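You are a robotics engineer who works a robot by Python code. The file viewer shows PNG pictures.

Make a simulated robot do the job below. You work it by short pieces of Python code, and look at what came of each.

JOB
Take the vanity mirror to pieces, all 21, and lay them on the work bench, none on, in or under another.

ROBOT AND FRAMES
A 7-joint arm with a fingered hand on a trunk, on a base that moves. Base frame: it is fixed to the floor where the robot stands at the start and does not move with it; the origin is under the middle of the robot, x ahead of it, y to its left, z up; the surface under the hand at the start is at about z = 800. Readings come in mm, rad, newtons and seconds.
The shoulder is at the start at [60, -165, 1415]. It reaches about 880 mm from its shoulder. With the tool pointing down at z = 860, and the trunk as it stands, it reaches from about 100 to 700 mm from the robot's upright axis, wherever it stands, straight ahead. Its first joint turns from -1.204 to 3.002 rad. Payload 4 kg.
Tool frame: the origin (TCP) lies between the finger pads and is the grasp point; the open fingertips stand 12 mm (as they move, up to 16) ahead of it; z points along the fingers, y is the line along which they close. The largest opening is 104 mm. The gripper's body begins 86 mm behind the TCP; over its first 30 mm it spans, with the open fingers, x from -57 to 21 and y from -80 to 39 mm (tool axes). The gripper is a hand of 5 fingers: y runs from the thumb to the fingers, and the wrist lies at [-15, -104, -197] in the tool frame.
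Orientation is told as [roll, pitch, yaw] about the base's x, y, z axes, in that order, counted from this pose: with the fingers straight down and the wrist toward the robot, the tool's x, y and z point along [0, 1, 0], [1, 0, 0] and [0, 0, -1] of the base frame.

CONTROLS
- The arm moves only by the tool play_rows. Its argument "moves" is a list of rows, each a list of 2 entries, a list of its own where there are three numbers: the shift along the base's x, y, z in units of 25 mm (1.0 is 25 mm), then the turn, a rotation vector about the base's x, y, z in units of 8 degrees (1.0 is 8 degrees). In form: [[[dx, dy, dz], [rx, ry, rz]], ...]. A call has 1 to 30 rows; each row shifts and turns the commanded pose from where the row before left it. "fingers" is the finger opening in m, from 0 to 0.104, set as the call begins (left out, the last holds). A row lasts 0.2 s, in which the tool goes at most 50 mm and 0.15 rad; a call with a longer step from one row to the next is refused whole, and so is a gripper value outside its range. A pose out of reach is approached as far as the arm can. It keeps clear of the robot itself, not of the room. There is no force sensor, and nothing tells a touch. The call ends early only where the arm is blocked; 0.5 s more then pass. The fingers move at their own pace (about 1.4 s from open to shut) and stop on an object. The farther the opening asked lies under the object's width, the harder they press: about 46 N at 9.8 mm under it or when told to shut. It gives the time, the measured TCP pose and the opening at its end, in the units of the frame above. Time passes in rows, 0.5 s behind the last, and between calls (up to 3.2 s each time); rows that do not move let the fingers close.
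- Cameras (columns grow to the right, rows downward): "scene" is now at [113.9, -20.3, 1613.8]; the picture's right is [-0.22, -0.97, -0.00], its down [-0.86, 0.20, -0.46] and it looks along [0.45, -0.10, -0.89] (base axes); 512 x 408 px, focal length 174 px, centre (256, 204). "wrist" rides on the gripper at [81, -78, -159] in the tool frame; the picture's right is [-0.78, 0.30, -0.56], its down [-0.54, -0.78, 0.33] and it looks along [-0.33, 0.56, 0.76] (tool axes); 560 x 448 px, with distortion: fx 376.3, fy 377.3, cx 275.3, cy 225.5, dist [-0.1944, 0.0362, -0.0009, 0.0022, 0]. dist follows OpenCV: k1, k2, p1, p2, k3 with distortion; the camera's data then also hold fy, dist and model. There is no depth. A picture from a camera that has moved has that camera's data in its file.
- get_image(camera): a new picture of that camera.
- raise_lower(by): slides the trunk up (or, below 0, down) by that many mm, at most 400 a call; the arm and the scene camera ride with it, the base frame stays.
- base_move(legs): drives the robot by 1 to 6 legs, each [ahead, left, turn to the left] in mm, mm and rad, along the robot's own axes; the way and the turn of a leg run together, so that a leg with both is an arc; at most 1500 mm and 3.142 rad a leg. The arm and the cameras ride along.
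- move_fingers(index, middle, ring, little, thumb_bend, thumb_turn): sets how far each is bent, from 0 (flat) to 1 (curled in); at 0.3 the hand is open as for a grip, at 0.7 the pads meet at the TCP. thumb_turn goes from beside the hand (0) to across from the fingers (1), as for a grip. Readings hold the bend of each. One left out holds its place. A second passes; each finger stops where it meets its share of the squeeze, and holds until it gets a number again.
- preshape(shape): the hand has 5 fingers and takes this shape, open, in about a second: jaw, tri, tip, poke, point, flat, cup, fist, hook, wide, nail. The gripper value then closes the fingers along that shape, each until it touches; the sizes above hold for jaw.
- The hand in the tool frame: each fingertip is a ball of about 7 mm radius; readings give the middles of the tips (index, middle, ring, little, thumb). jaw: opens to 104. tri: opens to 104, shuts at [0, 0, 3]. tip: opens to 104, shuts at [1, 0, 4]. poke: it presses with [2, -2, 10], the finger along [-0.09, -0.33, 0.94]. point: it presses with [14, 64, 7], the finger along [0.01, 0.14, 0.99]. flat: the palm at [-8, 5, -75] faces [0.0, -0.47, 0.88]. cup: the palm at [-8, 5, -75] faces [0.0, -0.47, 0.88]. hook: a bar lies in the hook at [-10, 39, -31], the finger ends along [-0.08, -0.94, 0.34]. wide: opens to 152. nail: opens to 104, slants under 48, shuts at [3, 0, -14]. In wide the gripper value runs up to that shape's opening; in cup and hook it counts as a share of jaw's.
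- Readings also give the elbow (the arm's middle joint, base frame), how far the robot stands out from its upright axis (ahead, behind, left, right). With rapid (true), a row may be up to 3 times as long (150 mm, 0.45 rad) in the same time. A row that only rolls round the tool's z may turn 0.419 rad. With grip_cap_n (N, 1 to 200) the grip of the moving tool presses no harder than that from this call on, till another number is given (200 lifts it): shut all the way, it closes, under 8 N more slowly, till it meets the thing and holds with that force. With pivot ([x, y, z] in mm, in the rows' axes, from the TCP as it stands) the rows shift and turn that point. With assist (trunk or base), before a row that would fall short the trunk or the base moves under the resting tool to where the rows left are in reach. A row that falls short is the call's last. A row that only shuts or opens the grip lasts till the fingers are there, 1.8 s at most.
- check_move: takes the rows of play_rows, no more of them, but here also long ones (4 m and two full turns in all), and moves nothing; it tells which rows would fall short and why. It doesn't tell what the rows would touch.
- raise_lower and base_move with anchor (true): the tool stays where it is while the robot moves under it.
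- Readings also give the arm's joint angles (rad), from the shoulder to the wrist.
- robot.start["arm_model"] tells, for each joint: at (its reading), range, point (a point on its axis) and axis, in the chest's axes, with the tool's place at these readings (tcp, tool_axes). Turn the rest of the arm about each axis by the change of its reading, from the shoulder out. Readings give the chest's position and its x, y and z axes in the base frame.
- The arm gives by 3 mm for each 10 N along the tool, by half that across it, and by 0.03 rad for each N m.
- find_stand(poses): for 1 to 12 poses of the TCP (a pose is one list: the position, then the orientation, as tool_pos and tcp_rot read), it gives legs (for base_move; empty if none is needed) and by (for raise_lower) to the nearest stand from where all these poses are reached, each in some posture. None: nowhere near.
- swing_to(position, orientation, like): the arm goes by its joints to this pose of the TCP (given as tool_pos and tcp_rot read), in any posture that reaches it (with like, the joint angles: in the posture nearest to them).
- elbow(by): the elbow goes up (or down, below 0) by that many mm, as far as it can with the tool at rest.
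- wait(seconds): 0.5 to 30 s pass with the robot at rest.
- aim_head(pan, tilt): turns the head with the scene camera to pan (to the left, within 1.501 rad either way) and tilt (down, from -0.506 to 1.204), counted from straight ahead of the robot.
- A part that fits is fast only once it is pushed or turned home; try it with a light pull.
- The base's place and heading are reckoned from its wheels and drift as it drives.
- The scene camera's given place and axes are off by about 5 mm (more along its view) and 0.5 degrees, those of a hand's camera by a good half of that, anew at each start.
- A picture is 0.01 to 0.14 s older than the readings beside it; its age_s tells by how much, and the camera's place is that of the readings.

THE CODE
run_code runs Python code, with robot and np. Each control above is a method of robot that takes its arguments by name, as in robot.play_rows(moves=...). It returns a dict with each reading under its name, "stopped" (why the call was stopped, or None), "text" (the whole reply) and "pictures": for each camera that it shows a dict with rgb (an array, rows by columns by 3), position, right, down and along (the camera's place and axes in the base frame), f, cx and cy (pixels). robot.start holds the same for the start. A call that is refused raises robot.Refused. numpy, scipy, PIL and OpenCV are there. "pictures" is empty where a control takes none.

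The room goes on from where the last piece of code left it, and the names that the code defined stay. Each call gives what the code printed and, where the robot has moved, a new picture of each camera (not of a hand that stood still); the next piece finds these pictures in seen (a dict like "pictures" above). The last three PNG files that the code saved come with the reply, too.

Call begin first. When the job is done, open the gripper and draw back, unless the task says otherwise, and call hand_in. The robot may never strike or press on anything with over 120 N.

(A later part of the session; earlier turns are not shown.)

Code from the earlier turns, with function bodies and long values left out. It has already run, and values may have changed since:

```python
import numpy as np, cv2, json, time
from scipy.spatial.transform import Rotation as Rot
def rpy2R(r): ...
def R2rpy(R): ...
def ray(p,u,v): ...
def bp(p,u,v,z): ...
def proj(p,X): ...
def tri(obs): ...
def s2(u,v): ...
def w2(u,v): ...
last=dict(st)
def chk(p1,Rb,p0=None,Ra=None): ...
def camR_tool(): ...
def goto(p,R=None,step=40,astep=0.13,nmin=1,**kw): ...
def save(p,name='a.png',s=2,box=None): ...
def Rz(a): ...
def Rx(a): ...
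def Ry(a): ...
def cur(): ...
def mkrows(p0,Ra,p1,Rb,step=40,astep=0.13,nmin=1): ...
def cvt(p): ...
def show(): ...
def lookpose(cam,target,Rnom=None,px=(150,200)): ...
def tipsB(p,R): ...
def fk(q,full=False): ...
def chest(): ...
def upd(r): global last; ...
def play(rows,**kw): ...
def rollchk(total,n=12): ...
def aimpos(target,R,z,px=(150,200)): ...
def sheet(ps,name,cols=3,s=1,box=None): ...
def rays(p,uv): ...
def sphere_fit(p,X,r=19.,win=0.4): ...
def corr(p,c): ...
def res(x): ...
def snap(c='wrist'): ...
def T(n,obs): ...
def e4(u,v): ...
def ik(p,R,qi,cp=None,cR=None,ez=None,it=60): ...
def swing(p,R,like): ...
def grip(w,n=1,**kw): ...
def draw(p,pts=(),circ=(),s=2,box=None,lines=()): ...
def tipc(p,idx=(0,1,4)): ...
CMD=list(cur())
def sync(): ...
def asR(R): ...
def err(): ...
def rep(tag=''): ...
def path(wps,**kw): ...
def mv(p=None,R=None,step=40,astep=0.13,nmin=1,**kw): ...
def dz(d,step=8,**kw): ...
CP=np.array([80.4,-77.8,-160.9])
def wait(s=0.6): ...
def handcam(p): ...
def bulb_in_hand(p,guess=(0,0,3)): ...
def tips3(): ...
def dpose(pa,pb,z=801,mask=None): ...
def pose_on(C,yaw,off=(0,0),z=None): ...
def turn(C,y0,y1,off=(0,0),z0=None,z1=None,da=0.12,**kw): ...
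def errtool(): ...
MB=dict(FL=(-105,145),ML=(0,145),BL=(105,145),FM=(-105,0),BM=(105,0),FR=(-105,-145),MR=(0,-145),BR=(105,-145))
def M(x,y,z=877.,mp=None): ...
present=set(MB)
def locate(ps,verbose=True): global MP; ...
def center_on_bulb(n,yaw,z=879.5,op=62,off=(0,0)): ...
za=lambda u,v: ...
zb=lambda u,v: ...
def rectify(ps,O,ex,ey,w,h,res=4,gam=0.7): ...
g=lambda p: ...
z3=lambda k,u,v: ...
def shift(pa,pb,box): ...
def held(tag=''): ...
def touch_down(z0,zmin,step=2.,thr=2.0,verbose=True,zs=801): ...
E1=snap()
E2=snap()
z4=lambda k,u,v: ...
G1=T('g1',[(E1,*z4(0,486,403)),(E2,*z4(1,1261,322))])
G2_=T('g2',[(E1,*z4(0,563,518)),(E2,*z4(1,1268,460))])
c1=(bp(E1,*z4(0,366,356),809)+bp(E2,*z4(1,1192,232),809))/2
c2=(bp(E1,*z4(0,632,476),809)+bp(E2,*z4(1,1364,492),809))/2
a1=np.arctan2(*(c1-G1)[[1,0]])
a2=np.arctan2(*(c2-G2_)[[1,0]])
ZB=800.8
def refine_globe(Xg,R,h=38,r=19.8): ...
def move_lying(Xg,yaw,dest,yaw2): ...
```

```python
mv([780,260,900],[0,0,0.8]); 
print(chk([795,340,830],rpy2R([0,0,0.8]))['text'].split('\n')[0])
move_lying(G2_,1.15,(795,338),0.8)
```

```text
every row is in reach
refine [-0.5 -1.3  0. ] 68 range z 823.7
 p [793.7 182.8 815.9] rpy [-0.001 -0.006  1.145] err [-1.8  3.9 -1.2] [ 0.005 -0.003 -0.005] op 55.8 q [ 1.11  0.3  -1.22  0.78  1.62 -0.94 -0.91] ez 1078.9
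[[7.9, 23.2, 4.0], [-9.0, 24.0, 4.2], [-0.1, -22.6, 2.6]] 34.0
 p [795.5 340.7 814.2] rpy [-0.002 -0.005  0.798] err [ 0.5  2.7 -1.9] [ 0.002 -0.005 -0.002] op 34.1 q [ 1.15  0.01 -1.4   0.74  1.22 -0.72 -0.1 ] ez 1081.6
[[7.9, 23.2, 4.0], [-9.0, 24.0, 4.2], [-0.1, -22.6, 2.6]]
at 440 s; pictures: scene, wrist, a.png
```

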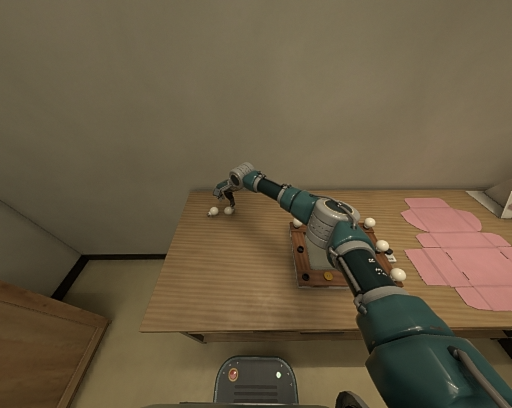

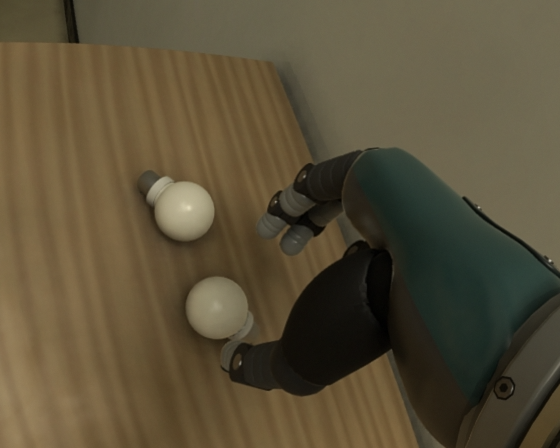

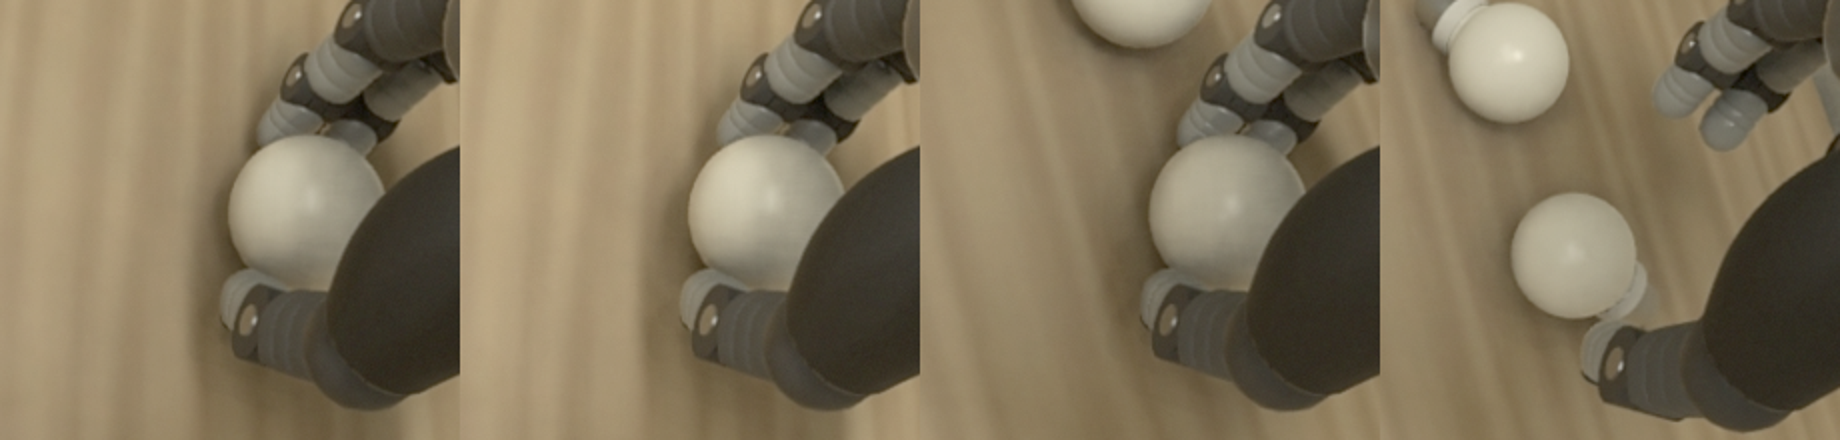

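```python
def globe_px(p):
    o=sphere_fit(handcam(p),(0,1,-3.5),19.8)
    return (o[0].round(1),o[2]) if o else None
GO=np.array([0.6,0.4,-3.5])
def pull_bulb(n,yaw=0.0,roll=-0.436):
    R=rpy2R([roll,0,yaw]); X=M(*MB[n])
    mv([X[0],X[1],955],R,fingers=0.058,step=35)
    X=refine_globe(X,R,42)
    mv(X-R@GO,step=8); wait(); rep(); ref=snap(); print('open',globe_px(ref))
    grip(42,grip_cap_n=14); grip(30,n=2,grip_cap_n=14); Pq=[snap()]; print('shut',errtool(),tips3(),last['opening'],globe_px(Pq[0]))
    z0=last['tool_pos'][2]; ok=False
    for k in range(4):
        dz(2.5); p=snap(); Pq.append(p); d=last['tool_pos'][2]-z0; print(k,round(d,1),tips3(),last['opening'],globe_px(p))
        if k>0 and d>2.5*(k+1)-1.8: ok=True; break
    if ok:
        dz(3,step=3,grip_cap_n=6); wait(0.8); Pq.append(snap()); print('eased',tips3(),last['opening'],globe_px(Pq[-1]))
    sheet([g(p) for p in Pq],'a.png',4,2.3,(150,200,345,390))
    return ok
mv([720,150,960],[0,0,0.2])
R=rpy2R([0,0,0.1]); mv(aimpos([620,-30,870],R,985,(150,210)),R); wait(); present.discard('ML'); locate([snap()]); rep()
print(pull_bulb('BL'))
```

```text
MP [ 581.278 -100.733   -0.022] n 3 rms 0.46
 p [563.4 -95.5 984.3] rpy [-0.003 -0.005  0.097] err [ 0.9  4.7 -0.7] [-0.002 -0.005 -0.003] op 56.2 q [ 1.24  1.56 -1.35  2.21  1.09 -0.96  0.7 ] ez 1210.2
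refine [ 1.  -1.3  0. ] 58 range z 876.1
 p [688.9  42.1 871. ] rpy [-0.438 -0.002  0.003] err [-1.1  3.4 -3.1] [-0.002 -0.002  0.003] op 56.2 q [ 1.21  0.7  -1.57  1.79  0.48 -1.48  1.06] ez 1118.1
open (array([269.1, 290.4]), np.int64(44))
shut (array([ 2.4, -0.8,  1.1]), np.float64(1.0)) [[8.5, 20.5, 3.4], [-9.3, 22.7, 3.5], [1.2, -24.1, 3.7]] 32.6 (array([268.5, 287.3]), np.int64(30))
0 0.1 [[8.8, 22.0, 4.3], [-8.1, 23.1, 4.2], [1.2, -24.1, 3.7]] 32.3 (array([267.5, 287. ]), np.int64(37))
1 4.2 [[8.8, 22.0, 4.3], [-9.0, 24.0, 4.0], [-0.5, -24.0, 3.1]] 32.4 (array([269.3, 287.5]), np.int64(32))
eased [[9.0, 21.9, 2.9], [-8.3, 24.1, 4.3], [-0.5, -25.5, 2.1]] 33.9 (array([269.3, 287.6]), np.int64(38))
True
at 456 s; pictures: scene, wrist, a.png
```

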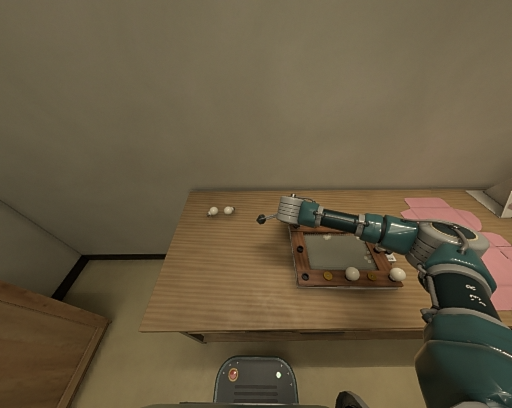

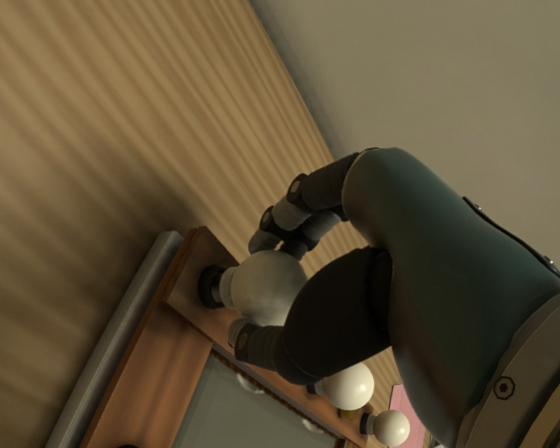

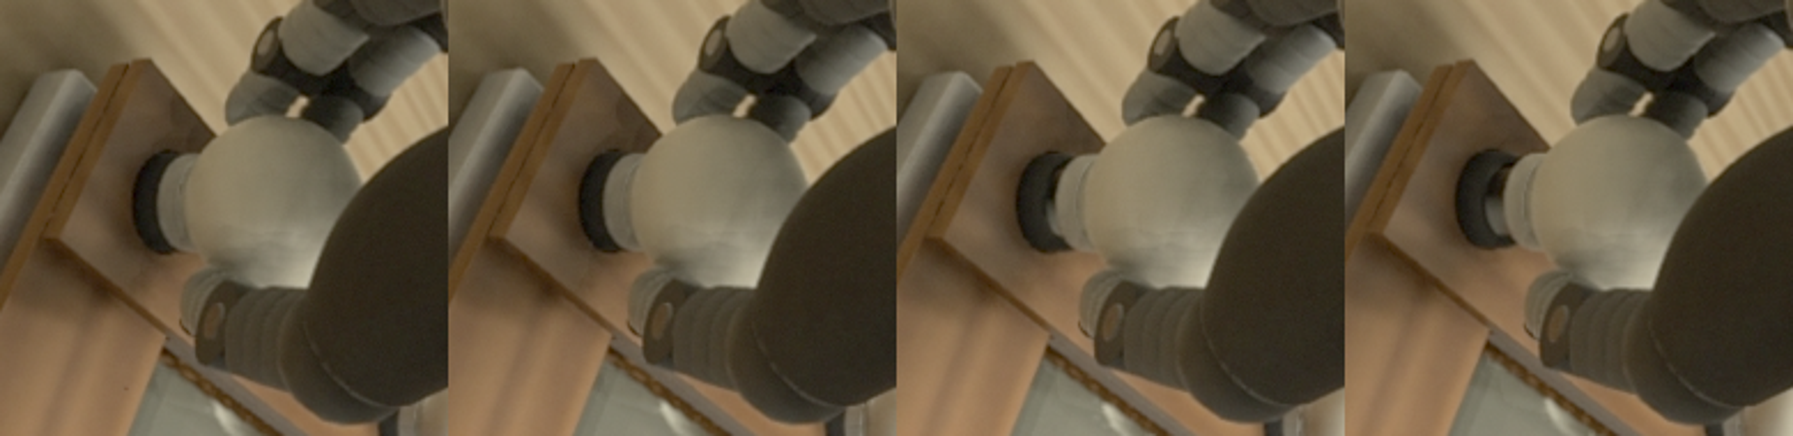

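```python
def trim(k=0.6):
    e,w=err(); CMD[0]=CMD[0]+k*e; CMD[1]=Rot.from_rotvec(k*0.6*w).as_matrix()@CMD[1]
def armpts():
    cp,cR=chest(); p,R,pts,axs=fk(last['joint angles'],True); return cp+pts@cR.T
def lay_bulb_1(dest,yaw=0.0,roll=0.785):
    dz(22,step=5); mv([CMD[0][0],CMD[0][1],960],step=14); wait(); trim()
    R=rpy2R([roll,0,yaw]); G=np.array([dest[0],dest[1],ZB+20]); Pf=G-R@GO
    rows=mkrows(*CMD,Pf+[0,0,120],R,100,0.3)+mkrows(Pf+[0,0,120],R,Pf,R,40)
    t=robot.check_move(moves=rows)['text'].split('\n')[0]; print(t); assert 'every' in t
    mv(Pf+[0,0,120],R,step=22,astep=0.09); wait(); trim()
    mv(Pf+[0,0,40],step=15); wait(); trim(); rep(); print('elbow,wrist',armpts()[[3,5]].round(0),globe_px(snap()),tips3())
    return Pf
Pf=lay_bulb_1((792,238)); present.discard('BL')
print(tipsB(*cur()),Pf)
```

```text
every row is in reach
 p [790.8 239.8 859. ] rpy [ 0.781  0.004 -0.008] err [-0.3 -0.1  0.4] [-0.002  0.002 -0.003] op 34.1 q [ 0.93  0.46 -1.16  1.23  1.13 -0.5   0.87] ez 1037.6
elbow,wrist [[ 427.  -90. 1034.]
 [ 686.   94.  988.]] (array([269.8, 288.6]), np.int64(37)) [[9.0, 21.9, 2.9], [-8.3, 24.1, 4.3], [-0.5, -25.5, 2.1]]
[[813. 248. 863.]
 [815. 237. 850.]
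 [785. 178. 886.]
 [783. 165. 882.]
 [765. 241. 857.]] [791.6   240.049 817.9  ]
at 466 s; pictures: scene, wrist
```

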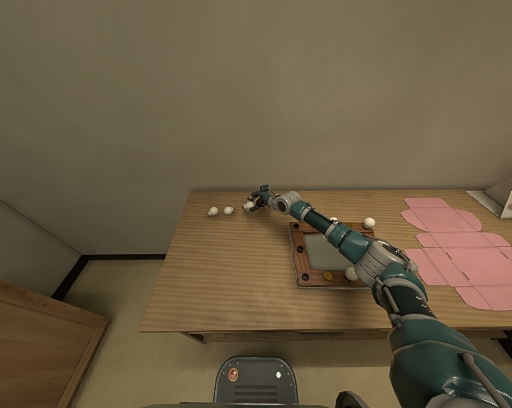

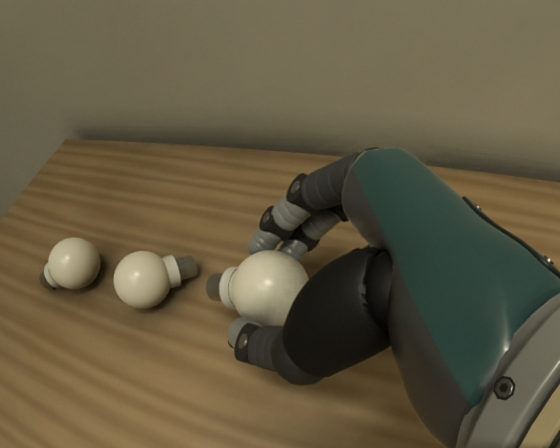

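```python
def lay_bulb_2(Pf):
    mv(Pf+[0,0,10],step=10); wait(); trim(0.5); mv(Pf+[0,0,0.5],step=3); wait(); rep(); A=snap(); print(globe_px(A),tips3())
    grip(38); B=snap(); grip(47); grip(56); C=snap()
    dz(65,step=10); wait(); D=snap()
    sheet([g(x) for x in (A,B,C,D)],'b.png',4,2,(120,180,350,400))
    dz(70,step=30)
lay_bulb_2(Pf)
```

```text
p [792.2 239.8 819. ] rpy [ 0.781  0.001 -0.007] err [ 0.6 -0.2  0.6] [-0.001 -0.002 -0.001] op 32.5 q [ 0.9   0.42 -1.2   1.12  1.22 -0.41  0.76] ez 1024.0
(array([267.9, 286.8]), np.int64(32)) [[8.9, 23.1, 4.4], [-8.3, 24.1, 4.3], [1.1, -23.9, 3.1]]
at 475 s; pictures: scene, wrist, b.png
```

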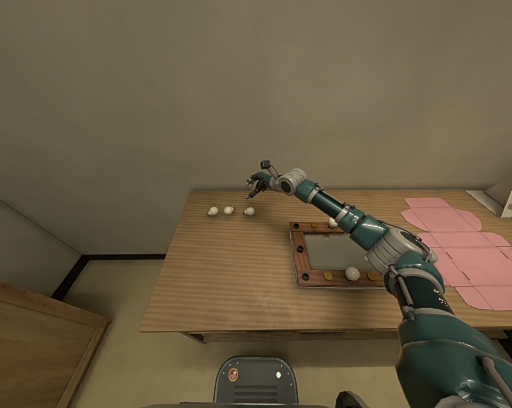

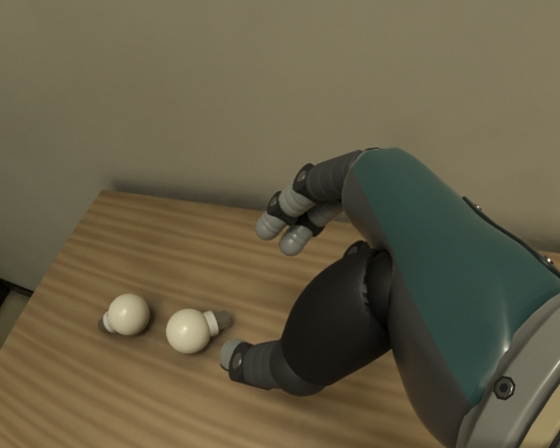

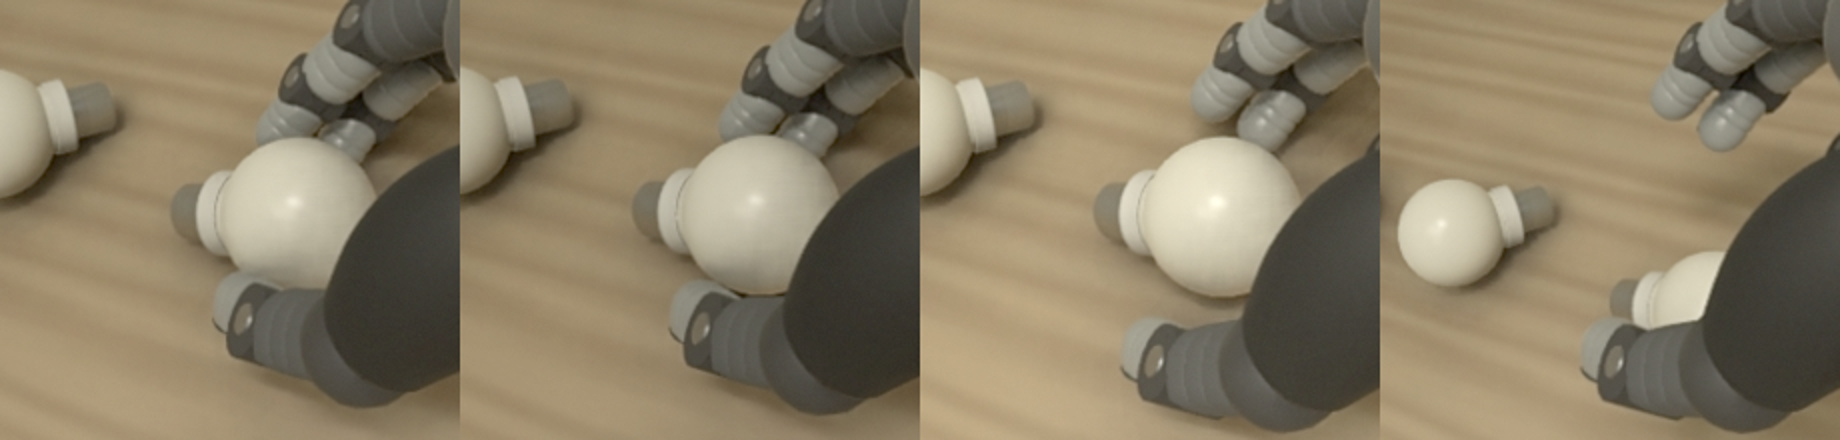

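```python
def do_bulb(n,dest,yaw=0.0,yaw2=0.0):
    ok=pull_bulb(n,yaw)
    px=globe_px(snap())
    if not ok or px is None or np.linalg.norm(px[0]-[269,288])>5: print('CHECK'); return
    Pf=lay_bulb_1(dest,yaw2); present.discard(n); lay_bulb_2(Pf)
do_bulb('BM',(792,155))
```

```text
refine [1.4 0.7 0. ] 54 range z 875.9
 p [ 687.6 -103.3  873. ] rpy [-0.435  0.     0.007] err [ 0.3  1.  -1.1] [0.001 0.    0.007] op 56.8 q [ 1.12  1.02 -1.45  1.78  0.5  -1.22  0.85] ez 1134.2
open (array([267.3, 290.9]), np.int64(48))
shut (array([ 1.9, -1.2,  1.2]), np.float64(4.0)) [[7.3, 22.1, 2.7], [-9.5, 24.1, 3.1], [1.4, -23.7, 3.5]] 34.4 (array([267.9, 287.9]), np.int64(28))
0 0.5 [[8.9, 21.4, 2.8], [-9.5, 24.1, 3.1], [0.8, -24.0, 3.0]] 34.0 (array([266.8, 287.3]), np.int64(31))
1 5.8 [[7.2, 21.6, 3.4], [-9.7, 24.6, 3.8], [0.3, -24.1, 3.3]] 33.8 (array([268.3, 287.2]), np.int64(30))
eased [[8.4, 22.6, 4.4], [-9.7, 24.6, 3.8], [-0.6, -25.6, 3.6]] 33.1 (array([267.6, 287.7]), np.int64(29))
every row is in reach
 p [790.5 155.2 854.2] rpy [ 0.787 -0.006  0.004] err [-0.4 -0.7 -1.5] [ 0.001 -0.002  0.002] op 30.2 q [ 0.91  0.61 -1.12  1.22  1.48 -0.49  0.52] ez 1044.7
elbow,wrist [[ 405. -132. 1043.]
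 [ 687.   10.  984.]] (array([265.7, 291.7]), np.int64(27)) [[9.0, 22.4, 3.6], [-8.3, 21.8, 3.9], [0.1, -23.0, 3.1]]
 p [792.3 158.1 818.8] rpy [ 0.787 -0.006  0.004] err [0.7 1.  0.4] [ 0.001 -0.002  0.001] op 30.2 q [ 0.86  0.55 -1.09  1.12  1.54 -0.47  0.38] ez 1022.4
(array([265.4, 288.7]), np.int64(20)) [[9.0, 22.4, 3.6], [-8.3, 21.8, 3.9], [0.1, -23.0, 3.1]]
at 507 s; pictures: scene, wrist, a.png, b.png
```

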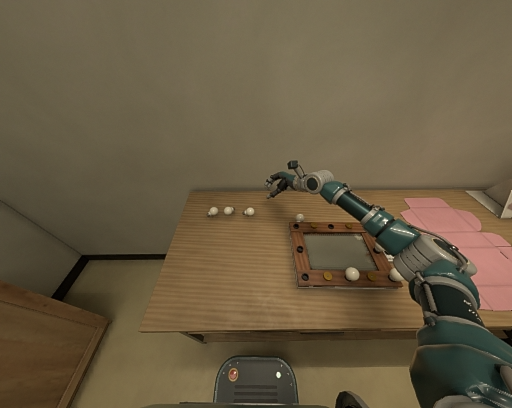

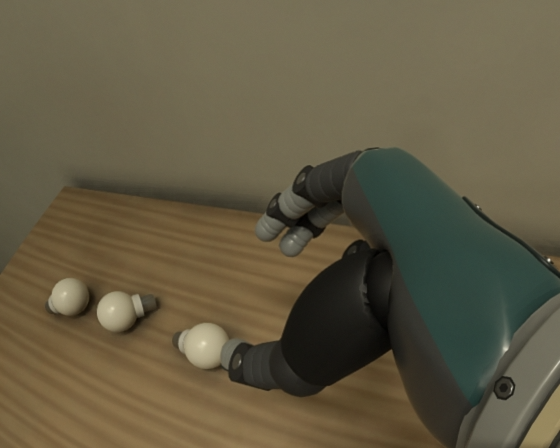

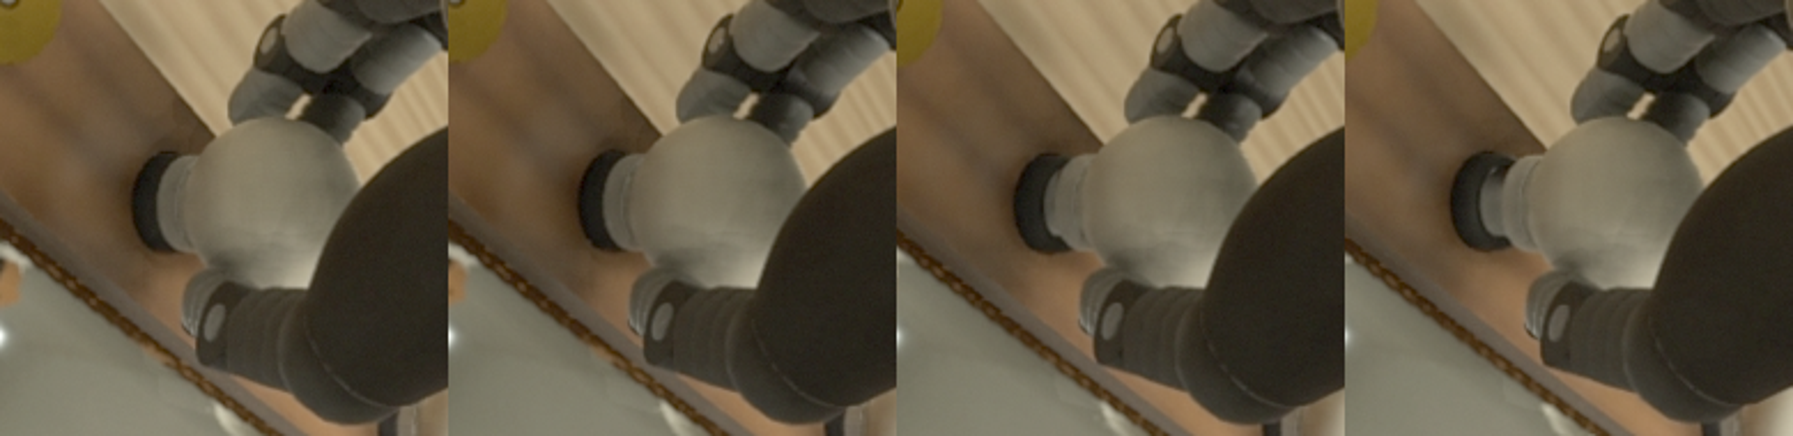

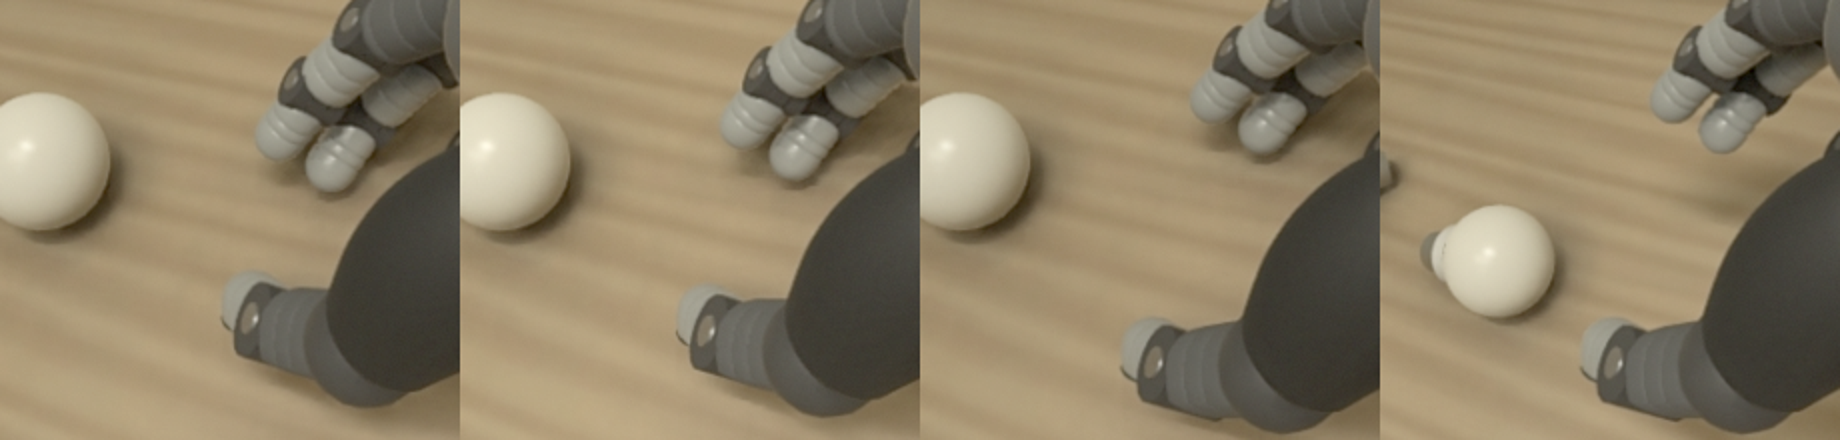

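```python
S=snap('scene'); Xf=bp(S,300,217,821); print(Xf)
mv([750,-10,950],[0,0,0.0]); mv(aimpos(Xf,rpy2R([0,0,0]),915,(190,270)),[0,0,0]); wait(); trim(); E1=snap(); rep()
mv(aimpos(Xf,rpy2R([0,0,0.7]),915,(190,270)),[0,0,0.7]); wait(); trim(); E2=snap()
sheet([g(E1),g(E2)],'a.png',2,2.5,(20,100,340,420))
```

```text
[758.424   3.167 821.   ]
 p [729.3 -13.7 914.7] rpy [-0.002 -0.001  0.   ] err [ 0.   0.4 -0.1] [-0.001 -0.001 -0.   ] op 54.9 q [ 1.19  0.94 -1.35  1.69  0.86 -1.04  0.86] ez 1139.6
at 513 s; pictures: scene, wrist, a.png
```

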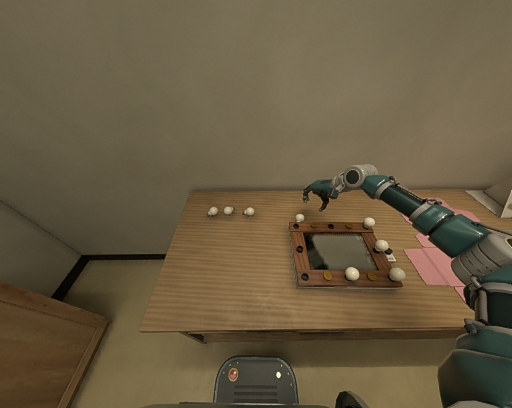

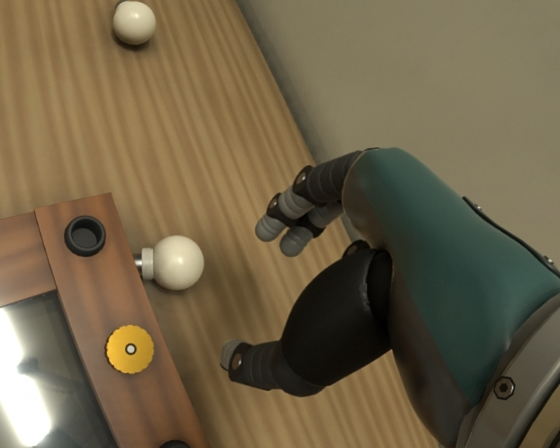

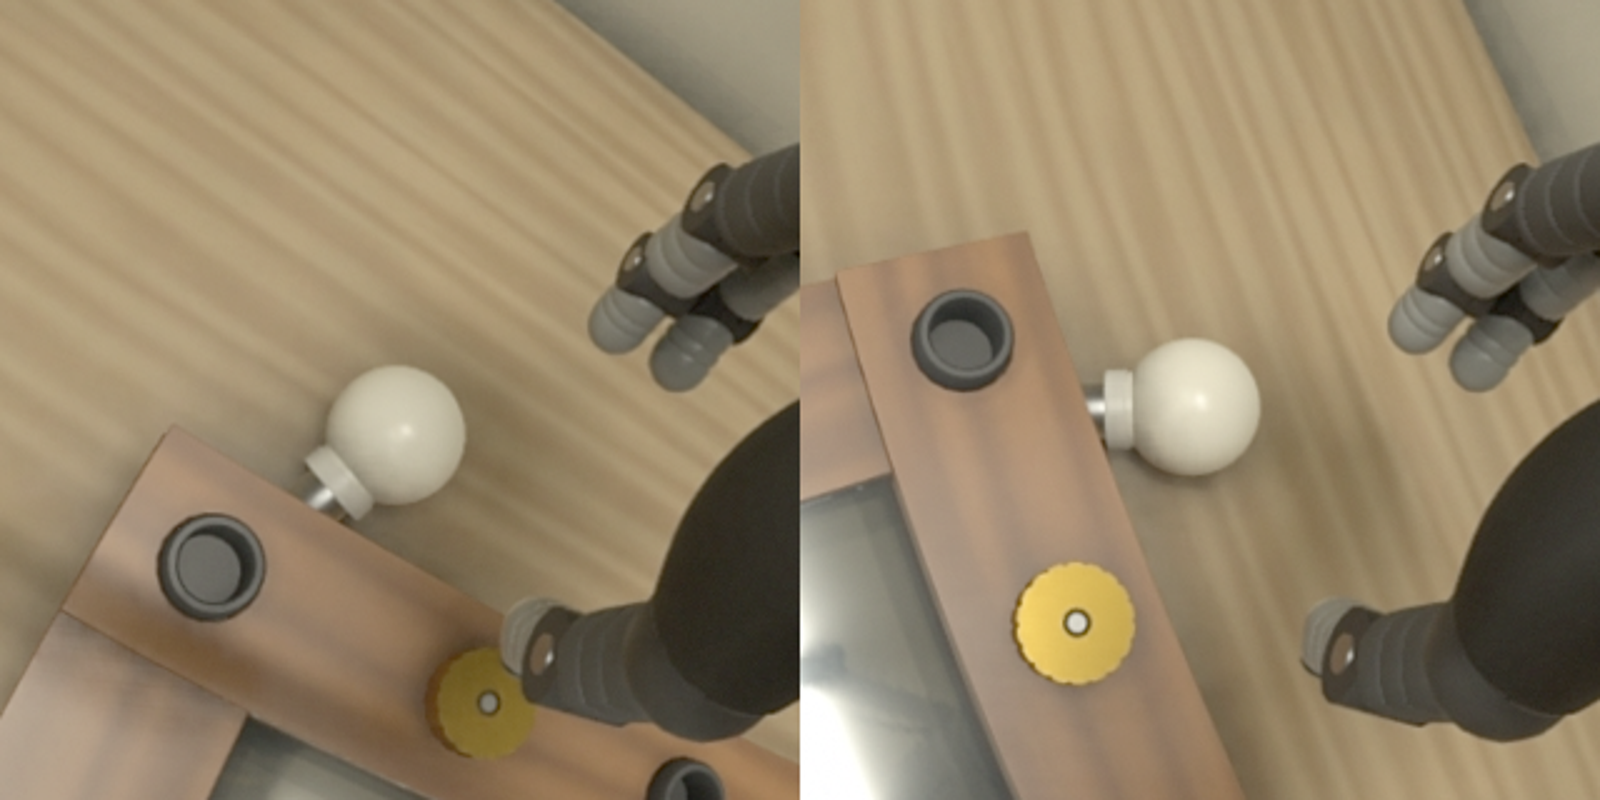

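```python
G4=T('g',[(E1,*z4(0,396,434)),(E2,*z4(1,1192,406))])
c4=(bp(E1,*z4(0,320,501),812)+bp(E2,*z4(1,1094,409),812))/2; a4=np.arctan2(*(c4-G4)[[1,0]]); print(a4)
yaw=a4-np.pi/2; R=rpy2R([0,0,yaw]); Xg=np.array([G4[0],G4[1],ZB+20])
print(chk(Xg,R)['text'].split('\n')[0])
mv([Xg[0],Xg[1],900],R,fingers=0.056); wait(); trim()
X=refine_globe(Xg,R,45)
c=X-R@np.array([1.8,-1.0,0]); mv([c[0],c[1],ZB+16.5],step=7); wait(); rep()
grip(42,grip_cap_n=8); grip(31,n=3,grip_cap_n=8); print(tips3(),last['opening']); A=snap()
dz(5,step=3); B=snap(); print(tips3(),last['opening'])
mv(CMD[0]+[35,0,0],step=10); C=snap(); print(tips3(),last['opening'])
sheet([g(x) for x in (A,B,C)],'a.png',3,2.5,(120,180,350,400))
```

```text
g [753.7  11.6 818.9] [array([-1.2,  1.5]), array([ 1.9, -0.4])]
2.795431715907397
every row is in reach
refine [-4.4 -0.8  0. ] 57 range z 821.9
 p [751.4  11.1 819.2] rpy [0.    0.003 1.229] err [ 0.2 -0.   1.9] [-0.003  0.001  0.004] op 54.9 q [ 1.08  0.65 -1.23  0.94  1.84 -1.06 -1.2 ] ez 1088.6
[[9.2, 21.9, 4.5], [-8.8, 23.1, 3.4], [0.1, -24.8, 3.1]] 31.9
[[7.8, 23.0, 4.3], [-8.7, 23.6, 2.5], [0.1, -25.8, 3.3]] 33.1
[[9.3, 21.6, 4.6], [-9.4, 23.5, 3.6], [0.1, -24.8, 3.3]] 30.2
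at 523 s; pictures: scene, wrist, a.png
```

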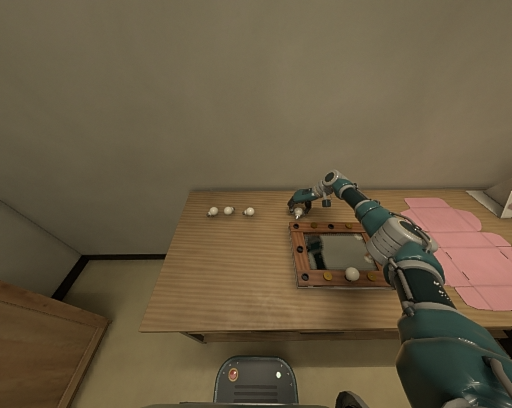

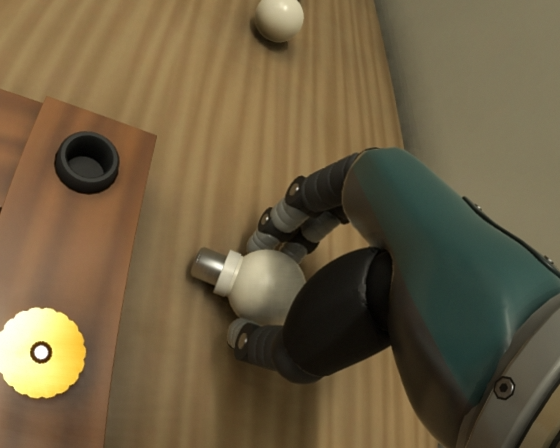

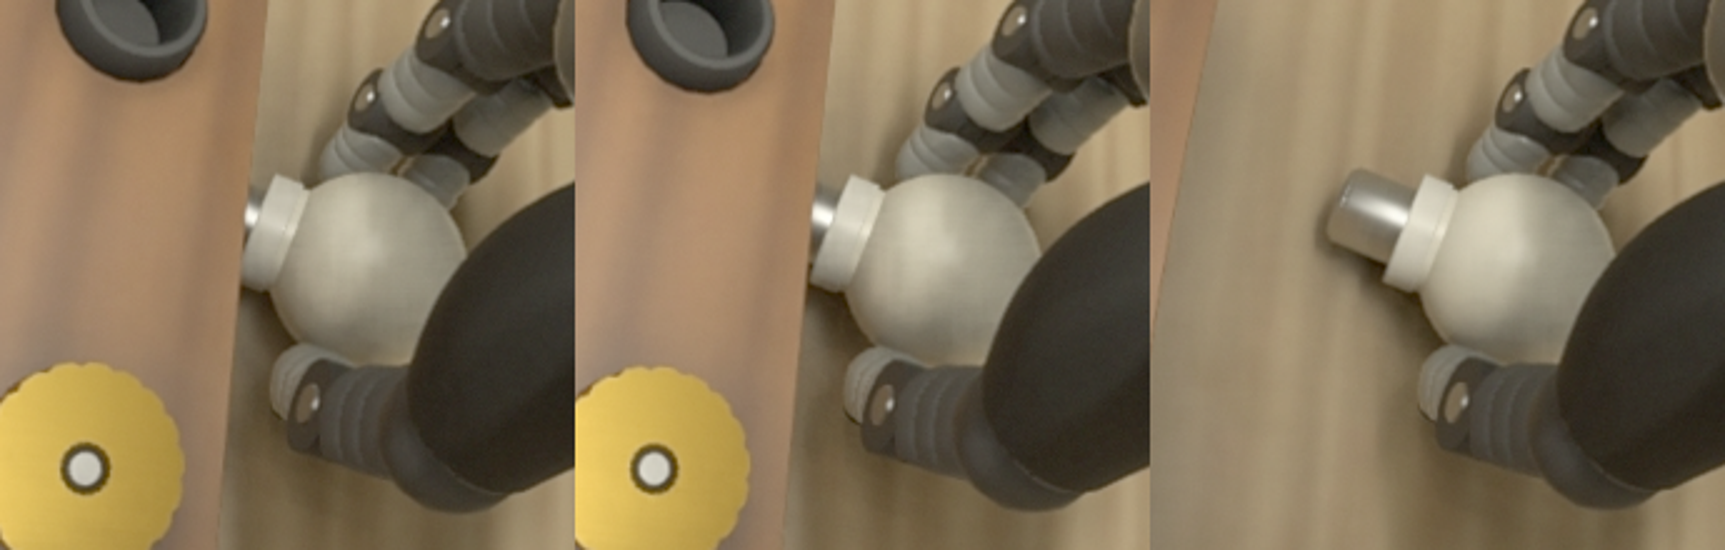

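```python
dz(3,step=3)
mv([795,165,CMD[0][2]],[0,0,0.6],step=15,astep=0.06); wait(); trim(0.5); print(tips3(),last['opening']); A=snap()
mv([795,165,ZB+16.5],step=3); wait(); rep(); B=snap()
grip(38); grip(48); grip(58); dz(65,step=12); wait(); D=snap()
sheet([g(x) for x in (A,B,D)],'a.png',3,2,(60,120,350,400))
dz(70,step=30)
r=upd(robot.base_move(legs=[[0,-110,0]])); wait(); sync(); rep()
```

```text
[[9.3, 22.2, 4.0], [-9.4, 23.5, 3.6], [0.3, -25.8, 3.0]] 32.7
 p [794.9 165.6 817.2] rpy [-0.002  0.006  0.598] err [-0.1  0.6 -0.1] [-0.006  0.002 -0.004] op 32.0 q [ 1.21  0.44 -1.55  1.11  1.24 -0.67  0.14] ez 1108.0
 p [792.3  55.1 951.4] rpy [-0.002  0.006  0.598] err [0. 0. 0.] [0. 0. 0.] op 57.2 q [ 1.4   0.53 -1.48  1.31  1.3  -0.91  0.22] ez 1166.2
at 538 s; pictures: scene, wrist, a.png
```

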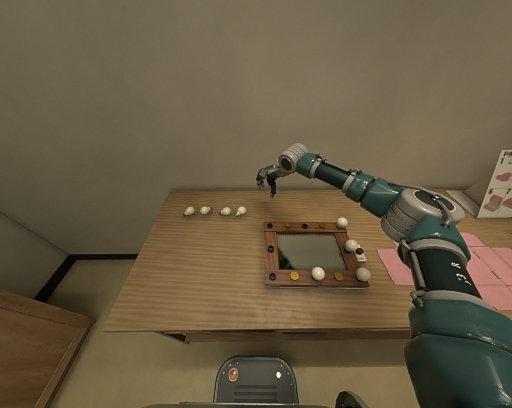

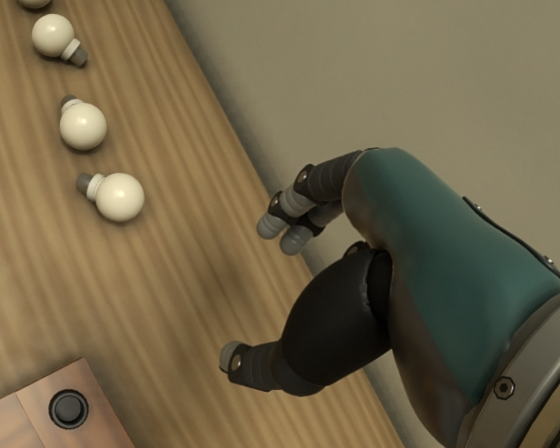

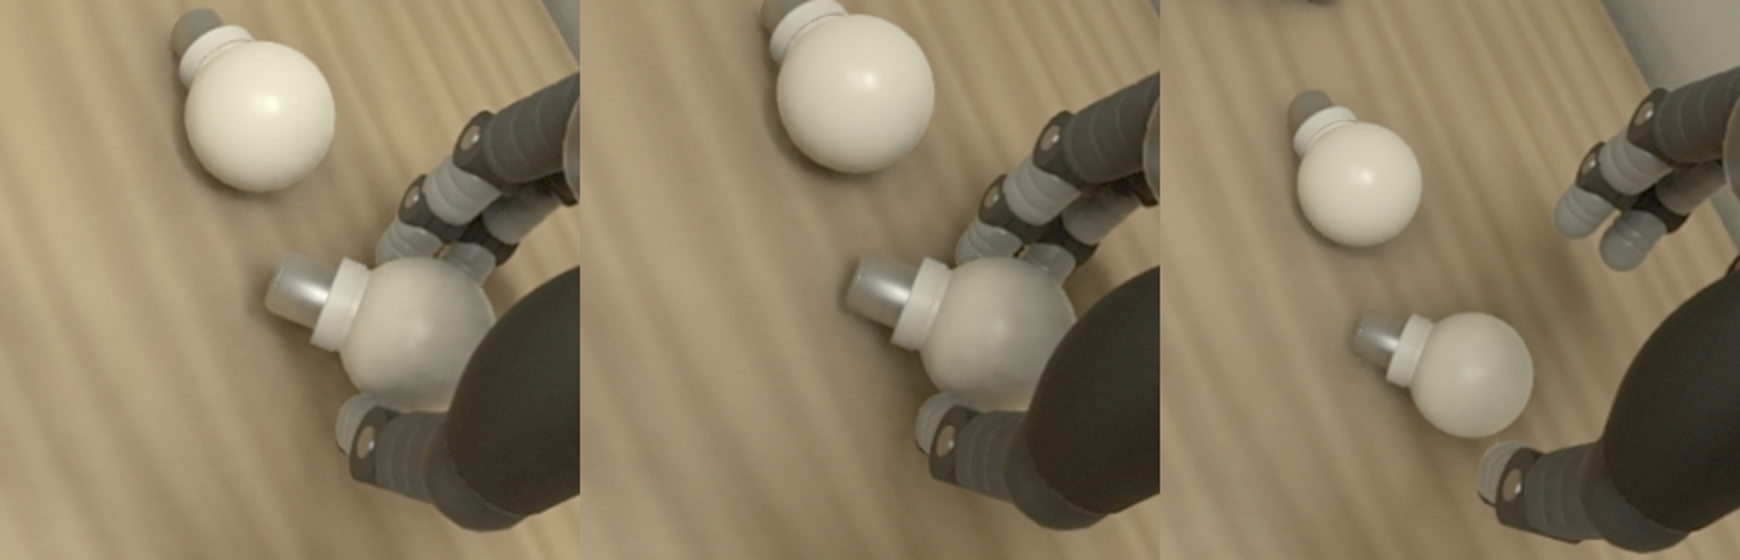

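```python
T('socket rim',[(E1,*z4(0,213,564)),(E2,*z4(1,962,337))]); T('stud',[(E1,*z4(0,489,703)),(E2,*z4(1,1077,623))]); print(M(105,145,851),M(105,72.5,858))
R=rpy2R([0,0,0.0]); X=M(*MB['BR'])
mv([X[0],X[1],955],R,fingers=0.058,step=35); wait(); trim()
X=refine_globe(X,R,42)
mv(X-R@np.array([1.0,0,-16.3]),step=8); wait(); rep(); Pq=[snap()]
for w in [36,26,20]:
    grip(w,n=2,grip_cap_n=10); wait(); Pq.append(snap()); print(w,errtool(),tips3(),last['opening'])
sheet([g(p) for p in Pq],'a.png',4,2.3,(170,180,365,390))
```

```text
socket rim [691.4  43.2 844.9] [array([-2. ,  2.7]), array([ 3.1, -0.5])]
stud [690.  -30.5 854.2] [array([-1.4,  2.1]), array([ 2.7, -0.7])]
[689.411  41.946 851.   ] [687.832 -30.537 858.   ]
refine [1.9 1.5 0. ] 72 range z 877.5
 p [ 685.1 -249.2  861.4] rpy [-0.003 -0.002 -0.003] err [ 0.1 -1.7  0.7] [-0.003 -0.002 -0.003] op 57.2 q [ 1.17  1.2  -1.52  1.65  0.96 -0.71  0.71] ez 1161.8
36 (array([-1.8,  0.2, -0.8]), np.float64(-3.0)) [[8.8, 24.7, 4.1], [-9.8, 25.0, 4.4], [0.7, -26.3, 3.5]] 35.9
26 (array([-1.6,  0.1, -0.8]), np.float64(-3.0)) [[8.9, 21.2, 3.9], [-8.3, 19.8, 4.2], [-0.1, -20.9, 4.0]] 25.3
20 (array([-0.6, -1.7,  1.8]), np.float64(-3.0)) [[7.8, 16.9, 3.0], [-7.7, 16.9, 3.1], [-0.6, -17.6, 3.3]] 23.4
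at 551 s; pictures: scene, wrist, a.png
```

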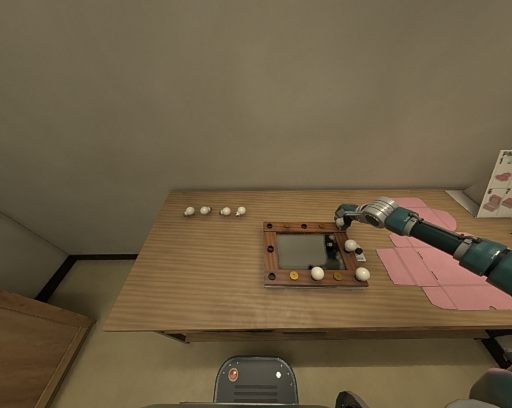

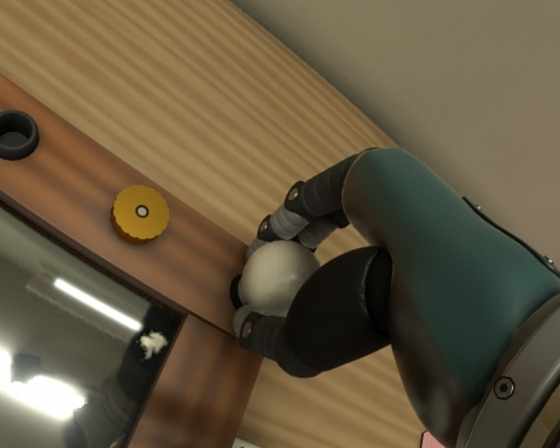

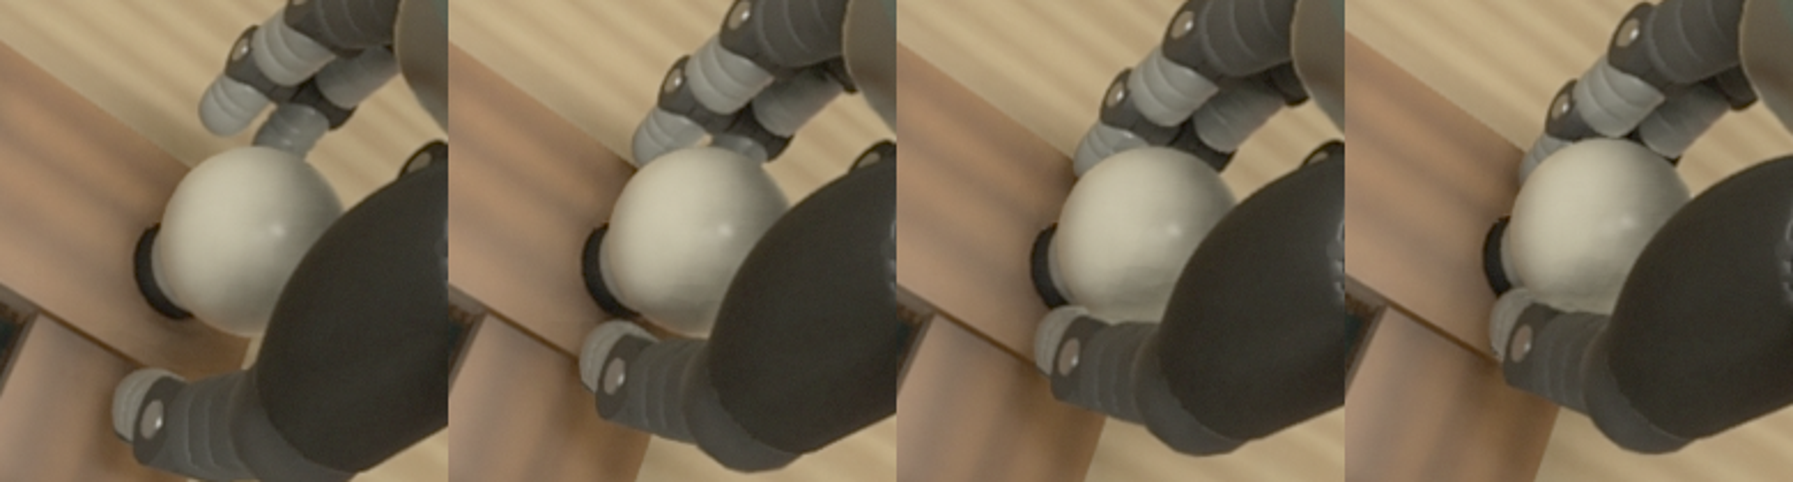

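```python
Pq=[]
z0=last['tool_pos'][2]
for k in range(3):
    dz(2.5); Pq.append(snap()); print(k,round(last['tool_pos'][2]-z0,1),errtool(),tips3(),last['opening'])
grip(16,n=2,grip_cap_n=10); wait(); Pq.append(snap()); print(errtool(),tips3(),last['opening'])
sheet([g(p) for p in Pq],'a.png',4,2.3,(170,180,365,390))
```

```text
0 0.4 (array([-0.2, -1.9,  3.9]), np.float64(-5.0)) [[7.6, 17.2, 4.5], [-7.7, 16.9, 3.1], [-0.6, -17.6, 3.3]] 22.3
1 6.8 (array([-0.5, -1.6, -0. ]), np.float64(-4.0)) [[7.1, 14.9, 3.3], [-8.6, 16.7, 3.0], [-0.3, -16.4, 1.9]] 20.6
2 8.5 (array([-0.8,  0. ,  0.8]), np.float64(-4.0)) [[8.3, 16.4, 4.7], [-8.6, 16.7, 3.0], [0.2, -16.6, 2.6]] 20.6
(array([-1. , -0.2,  1. ]), np.float64(-4.0)) [[8.7, 14.6, 2.9], [-9.5, 16.5, 4.4], [-1.2, -16.2, 3.4]] 18.4
at 554 s; pictures: scene, wrist, a.png
```

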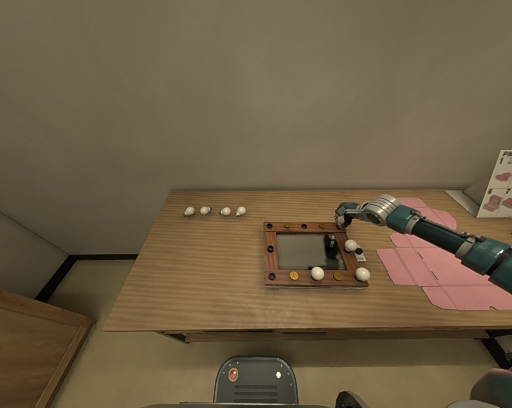

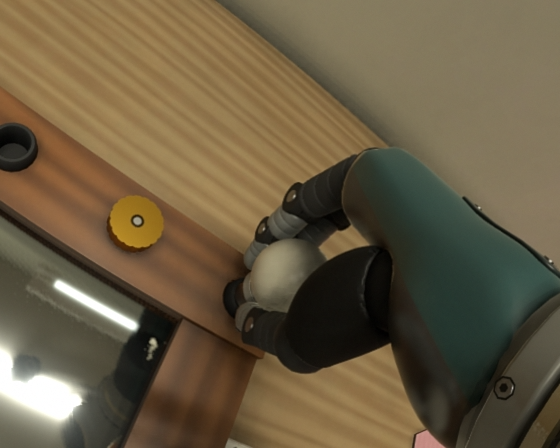

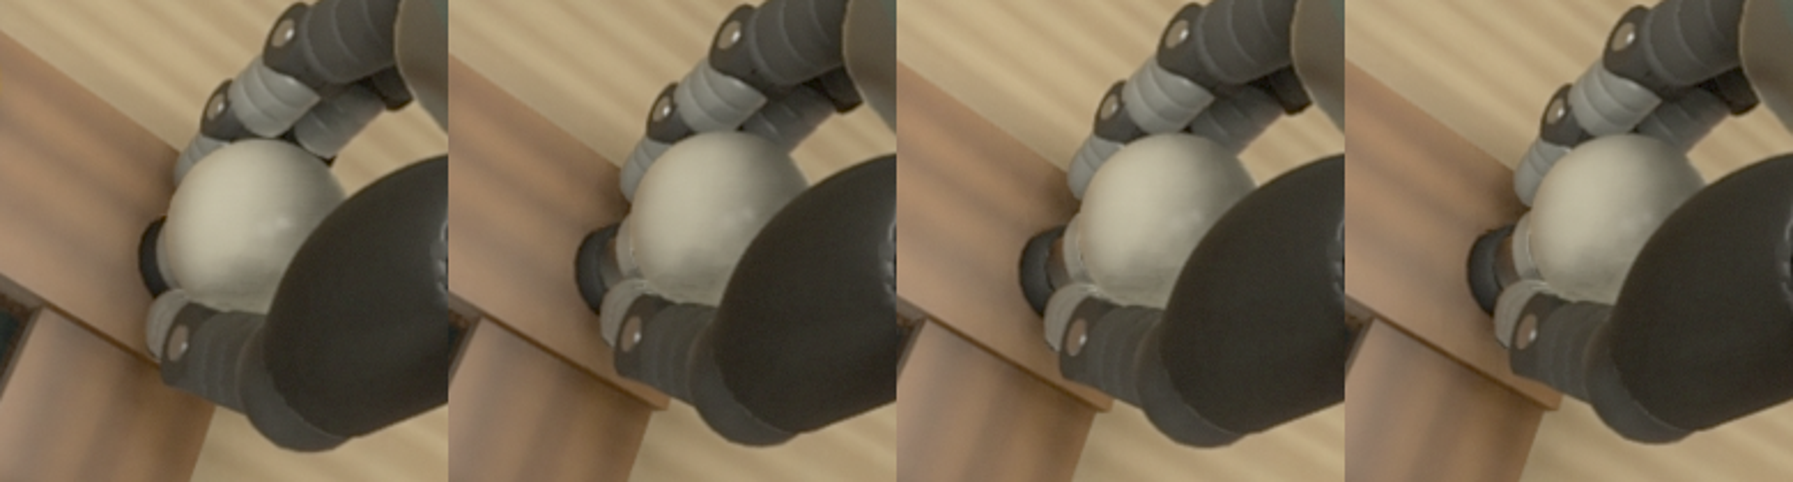

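```python
Pq=[]
grip(9,n=2,grip_cap_n=10); wait(); Pq.append(snap()); print(errtool(),tips3(),last['opening'])
dz(6,step=3); wait(); Pq.append(snap()); print(errtool(),tips3(),last['opening'])
for k in range(3): dz(5,step=5); dz(-5,step=5)
wait(3); Pq.append(snap()); print(errtool(),tips3(),last['opening'])
sheet([g(p) for p in Pq],'a.png',3,3,(170,180,365,390))
```

```text
(array([-1. , -0.1,  1. ]), np.float64(-4.0)) [[8.7, 14.6, 2.9], [-9.5, 16.5, 4.4], [-1.2, -16.2, 3.4]] 18.4
(array([-0.7,  0.7,  0.9]), np.float64(-4.0)) [[7.9, 15.8, 2.6], [-7.4, 16.6, 4.7], [-1.2, -16.2, 3.4]] 18.4
(array([-1.5, -1.7, -0. ]), np.float64(-4.0)) [[9.0, 13.9, 4.0], [-7.4, 16.6, 4.7], [-0.3, -16.9, 3.3]] 18.7
at 565 s; pictures: scene, wrist, a.png
```

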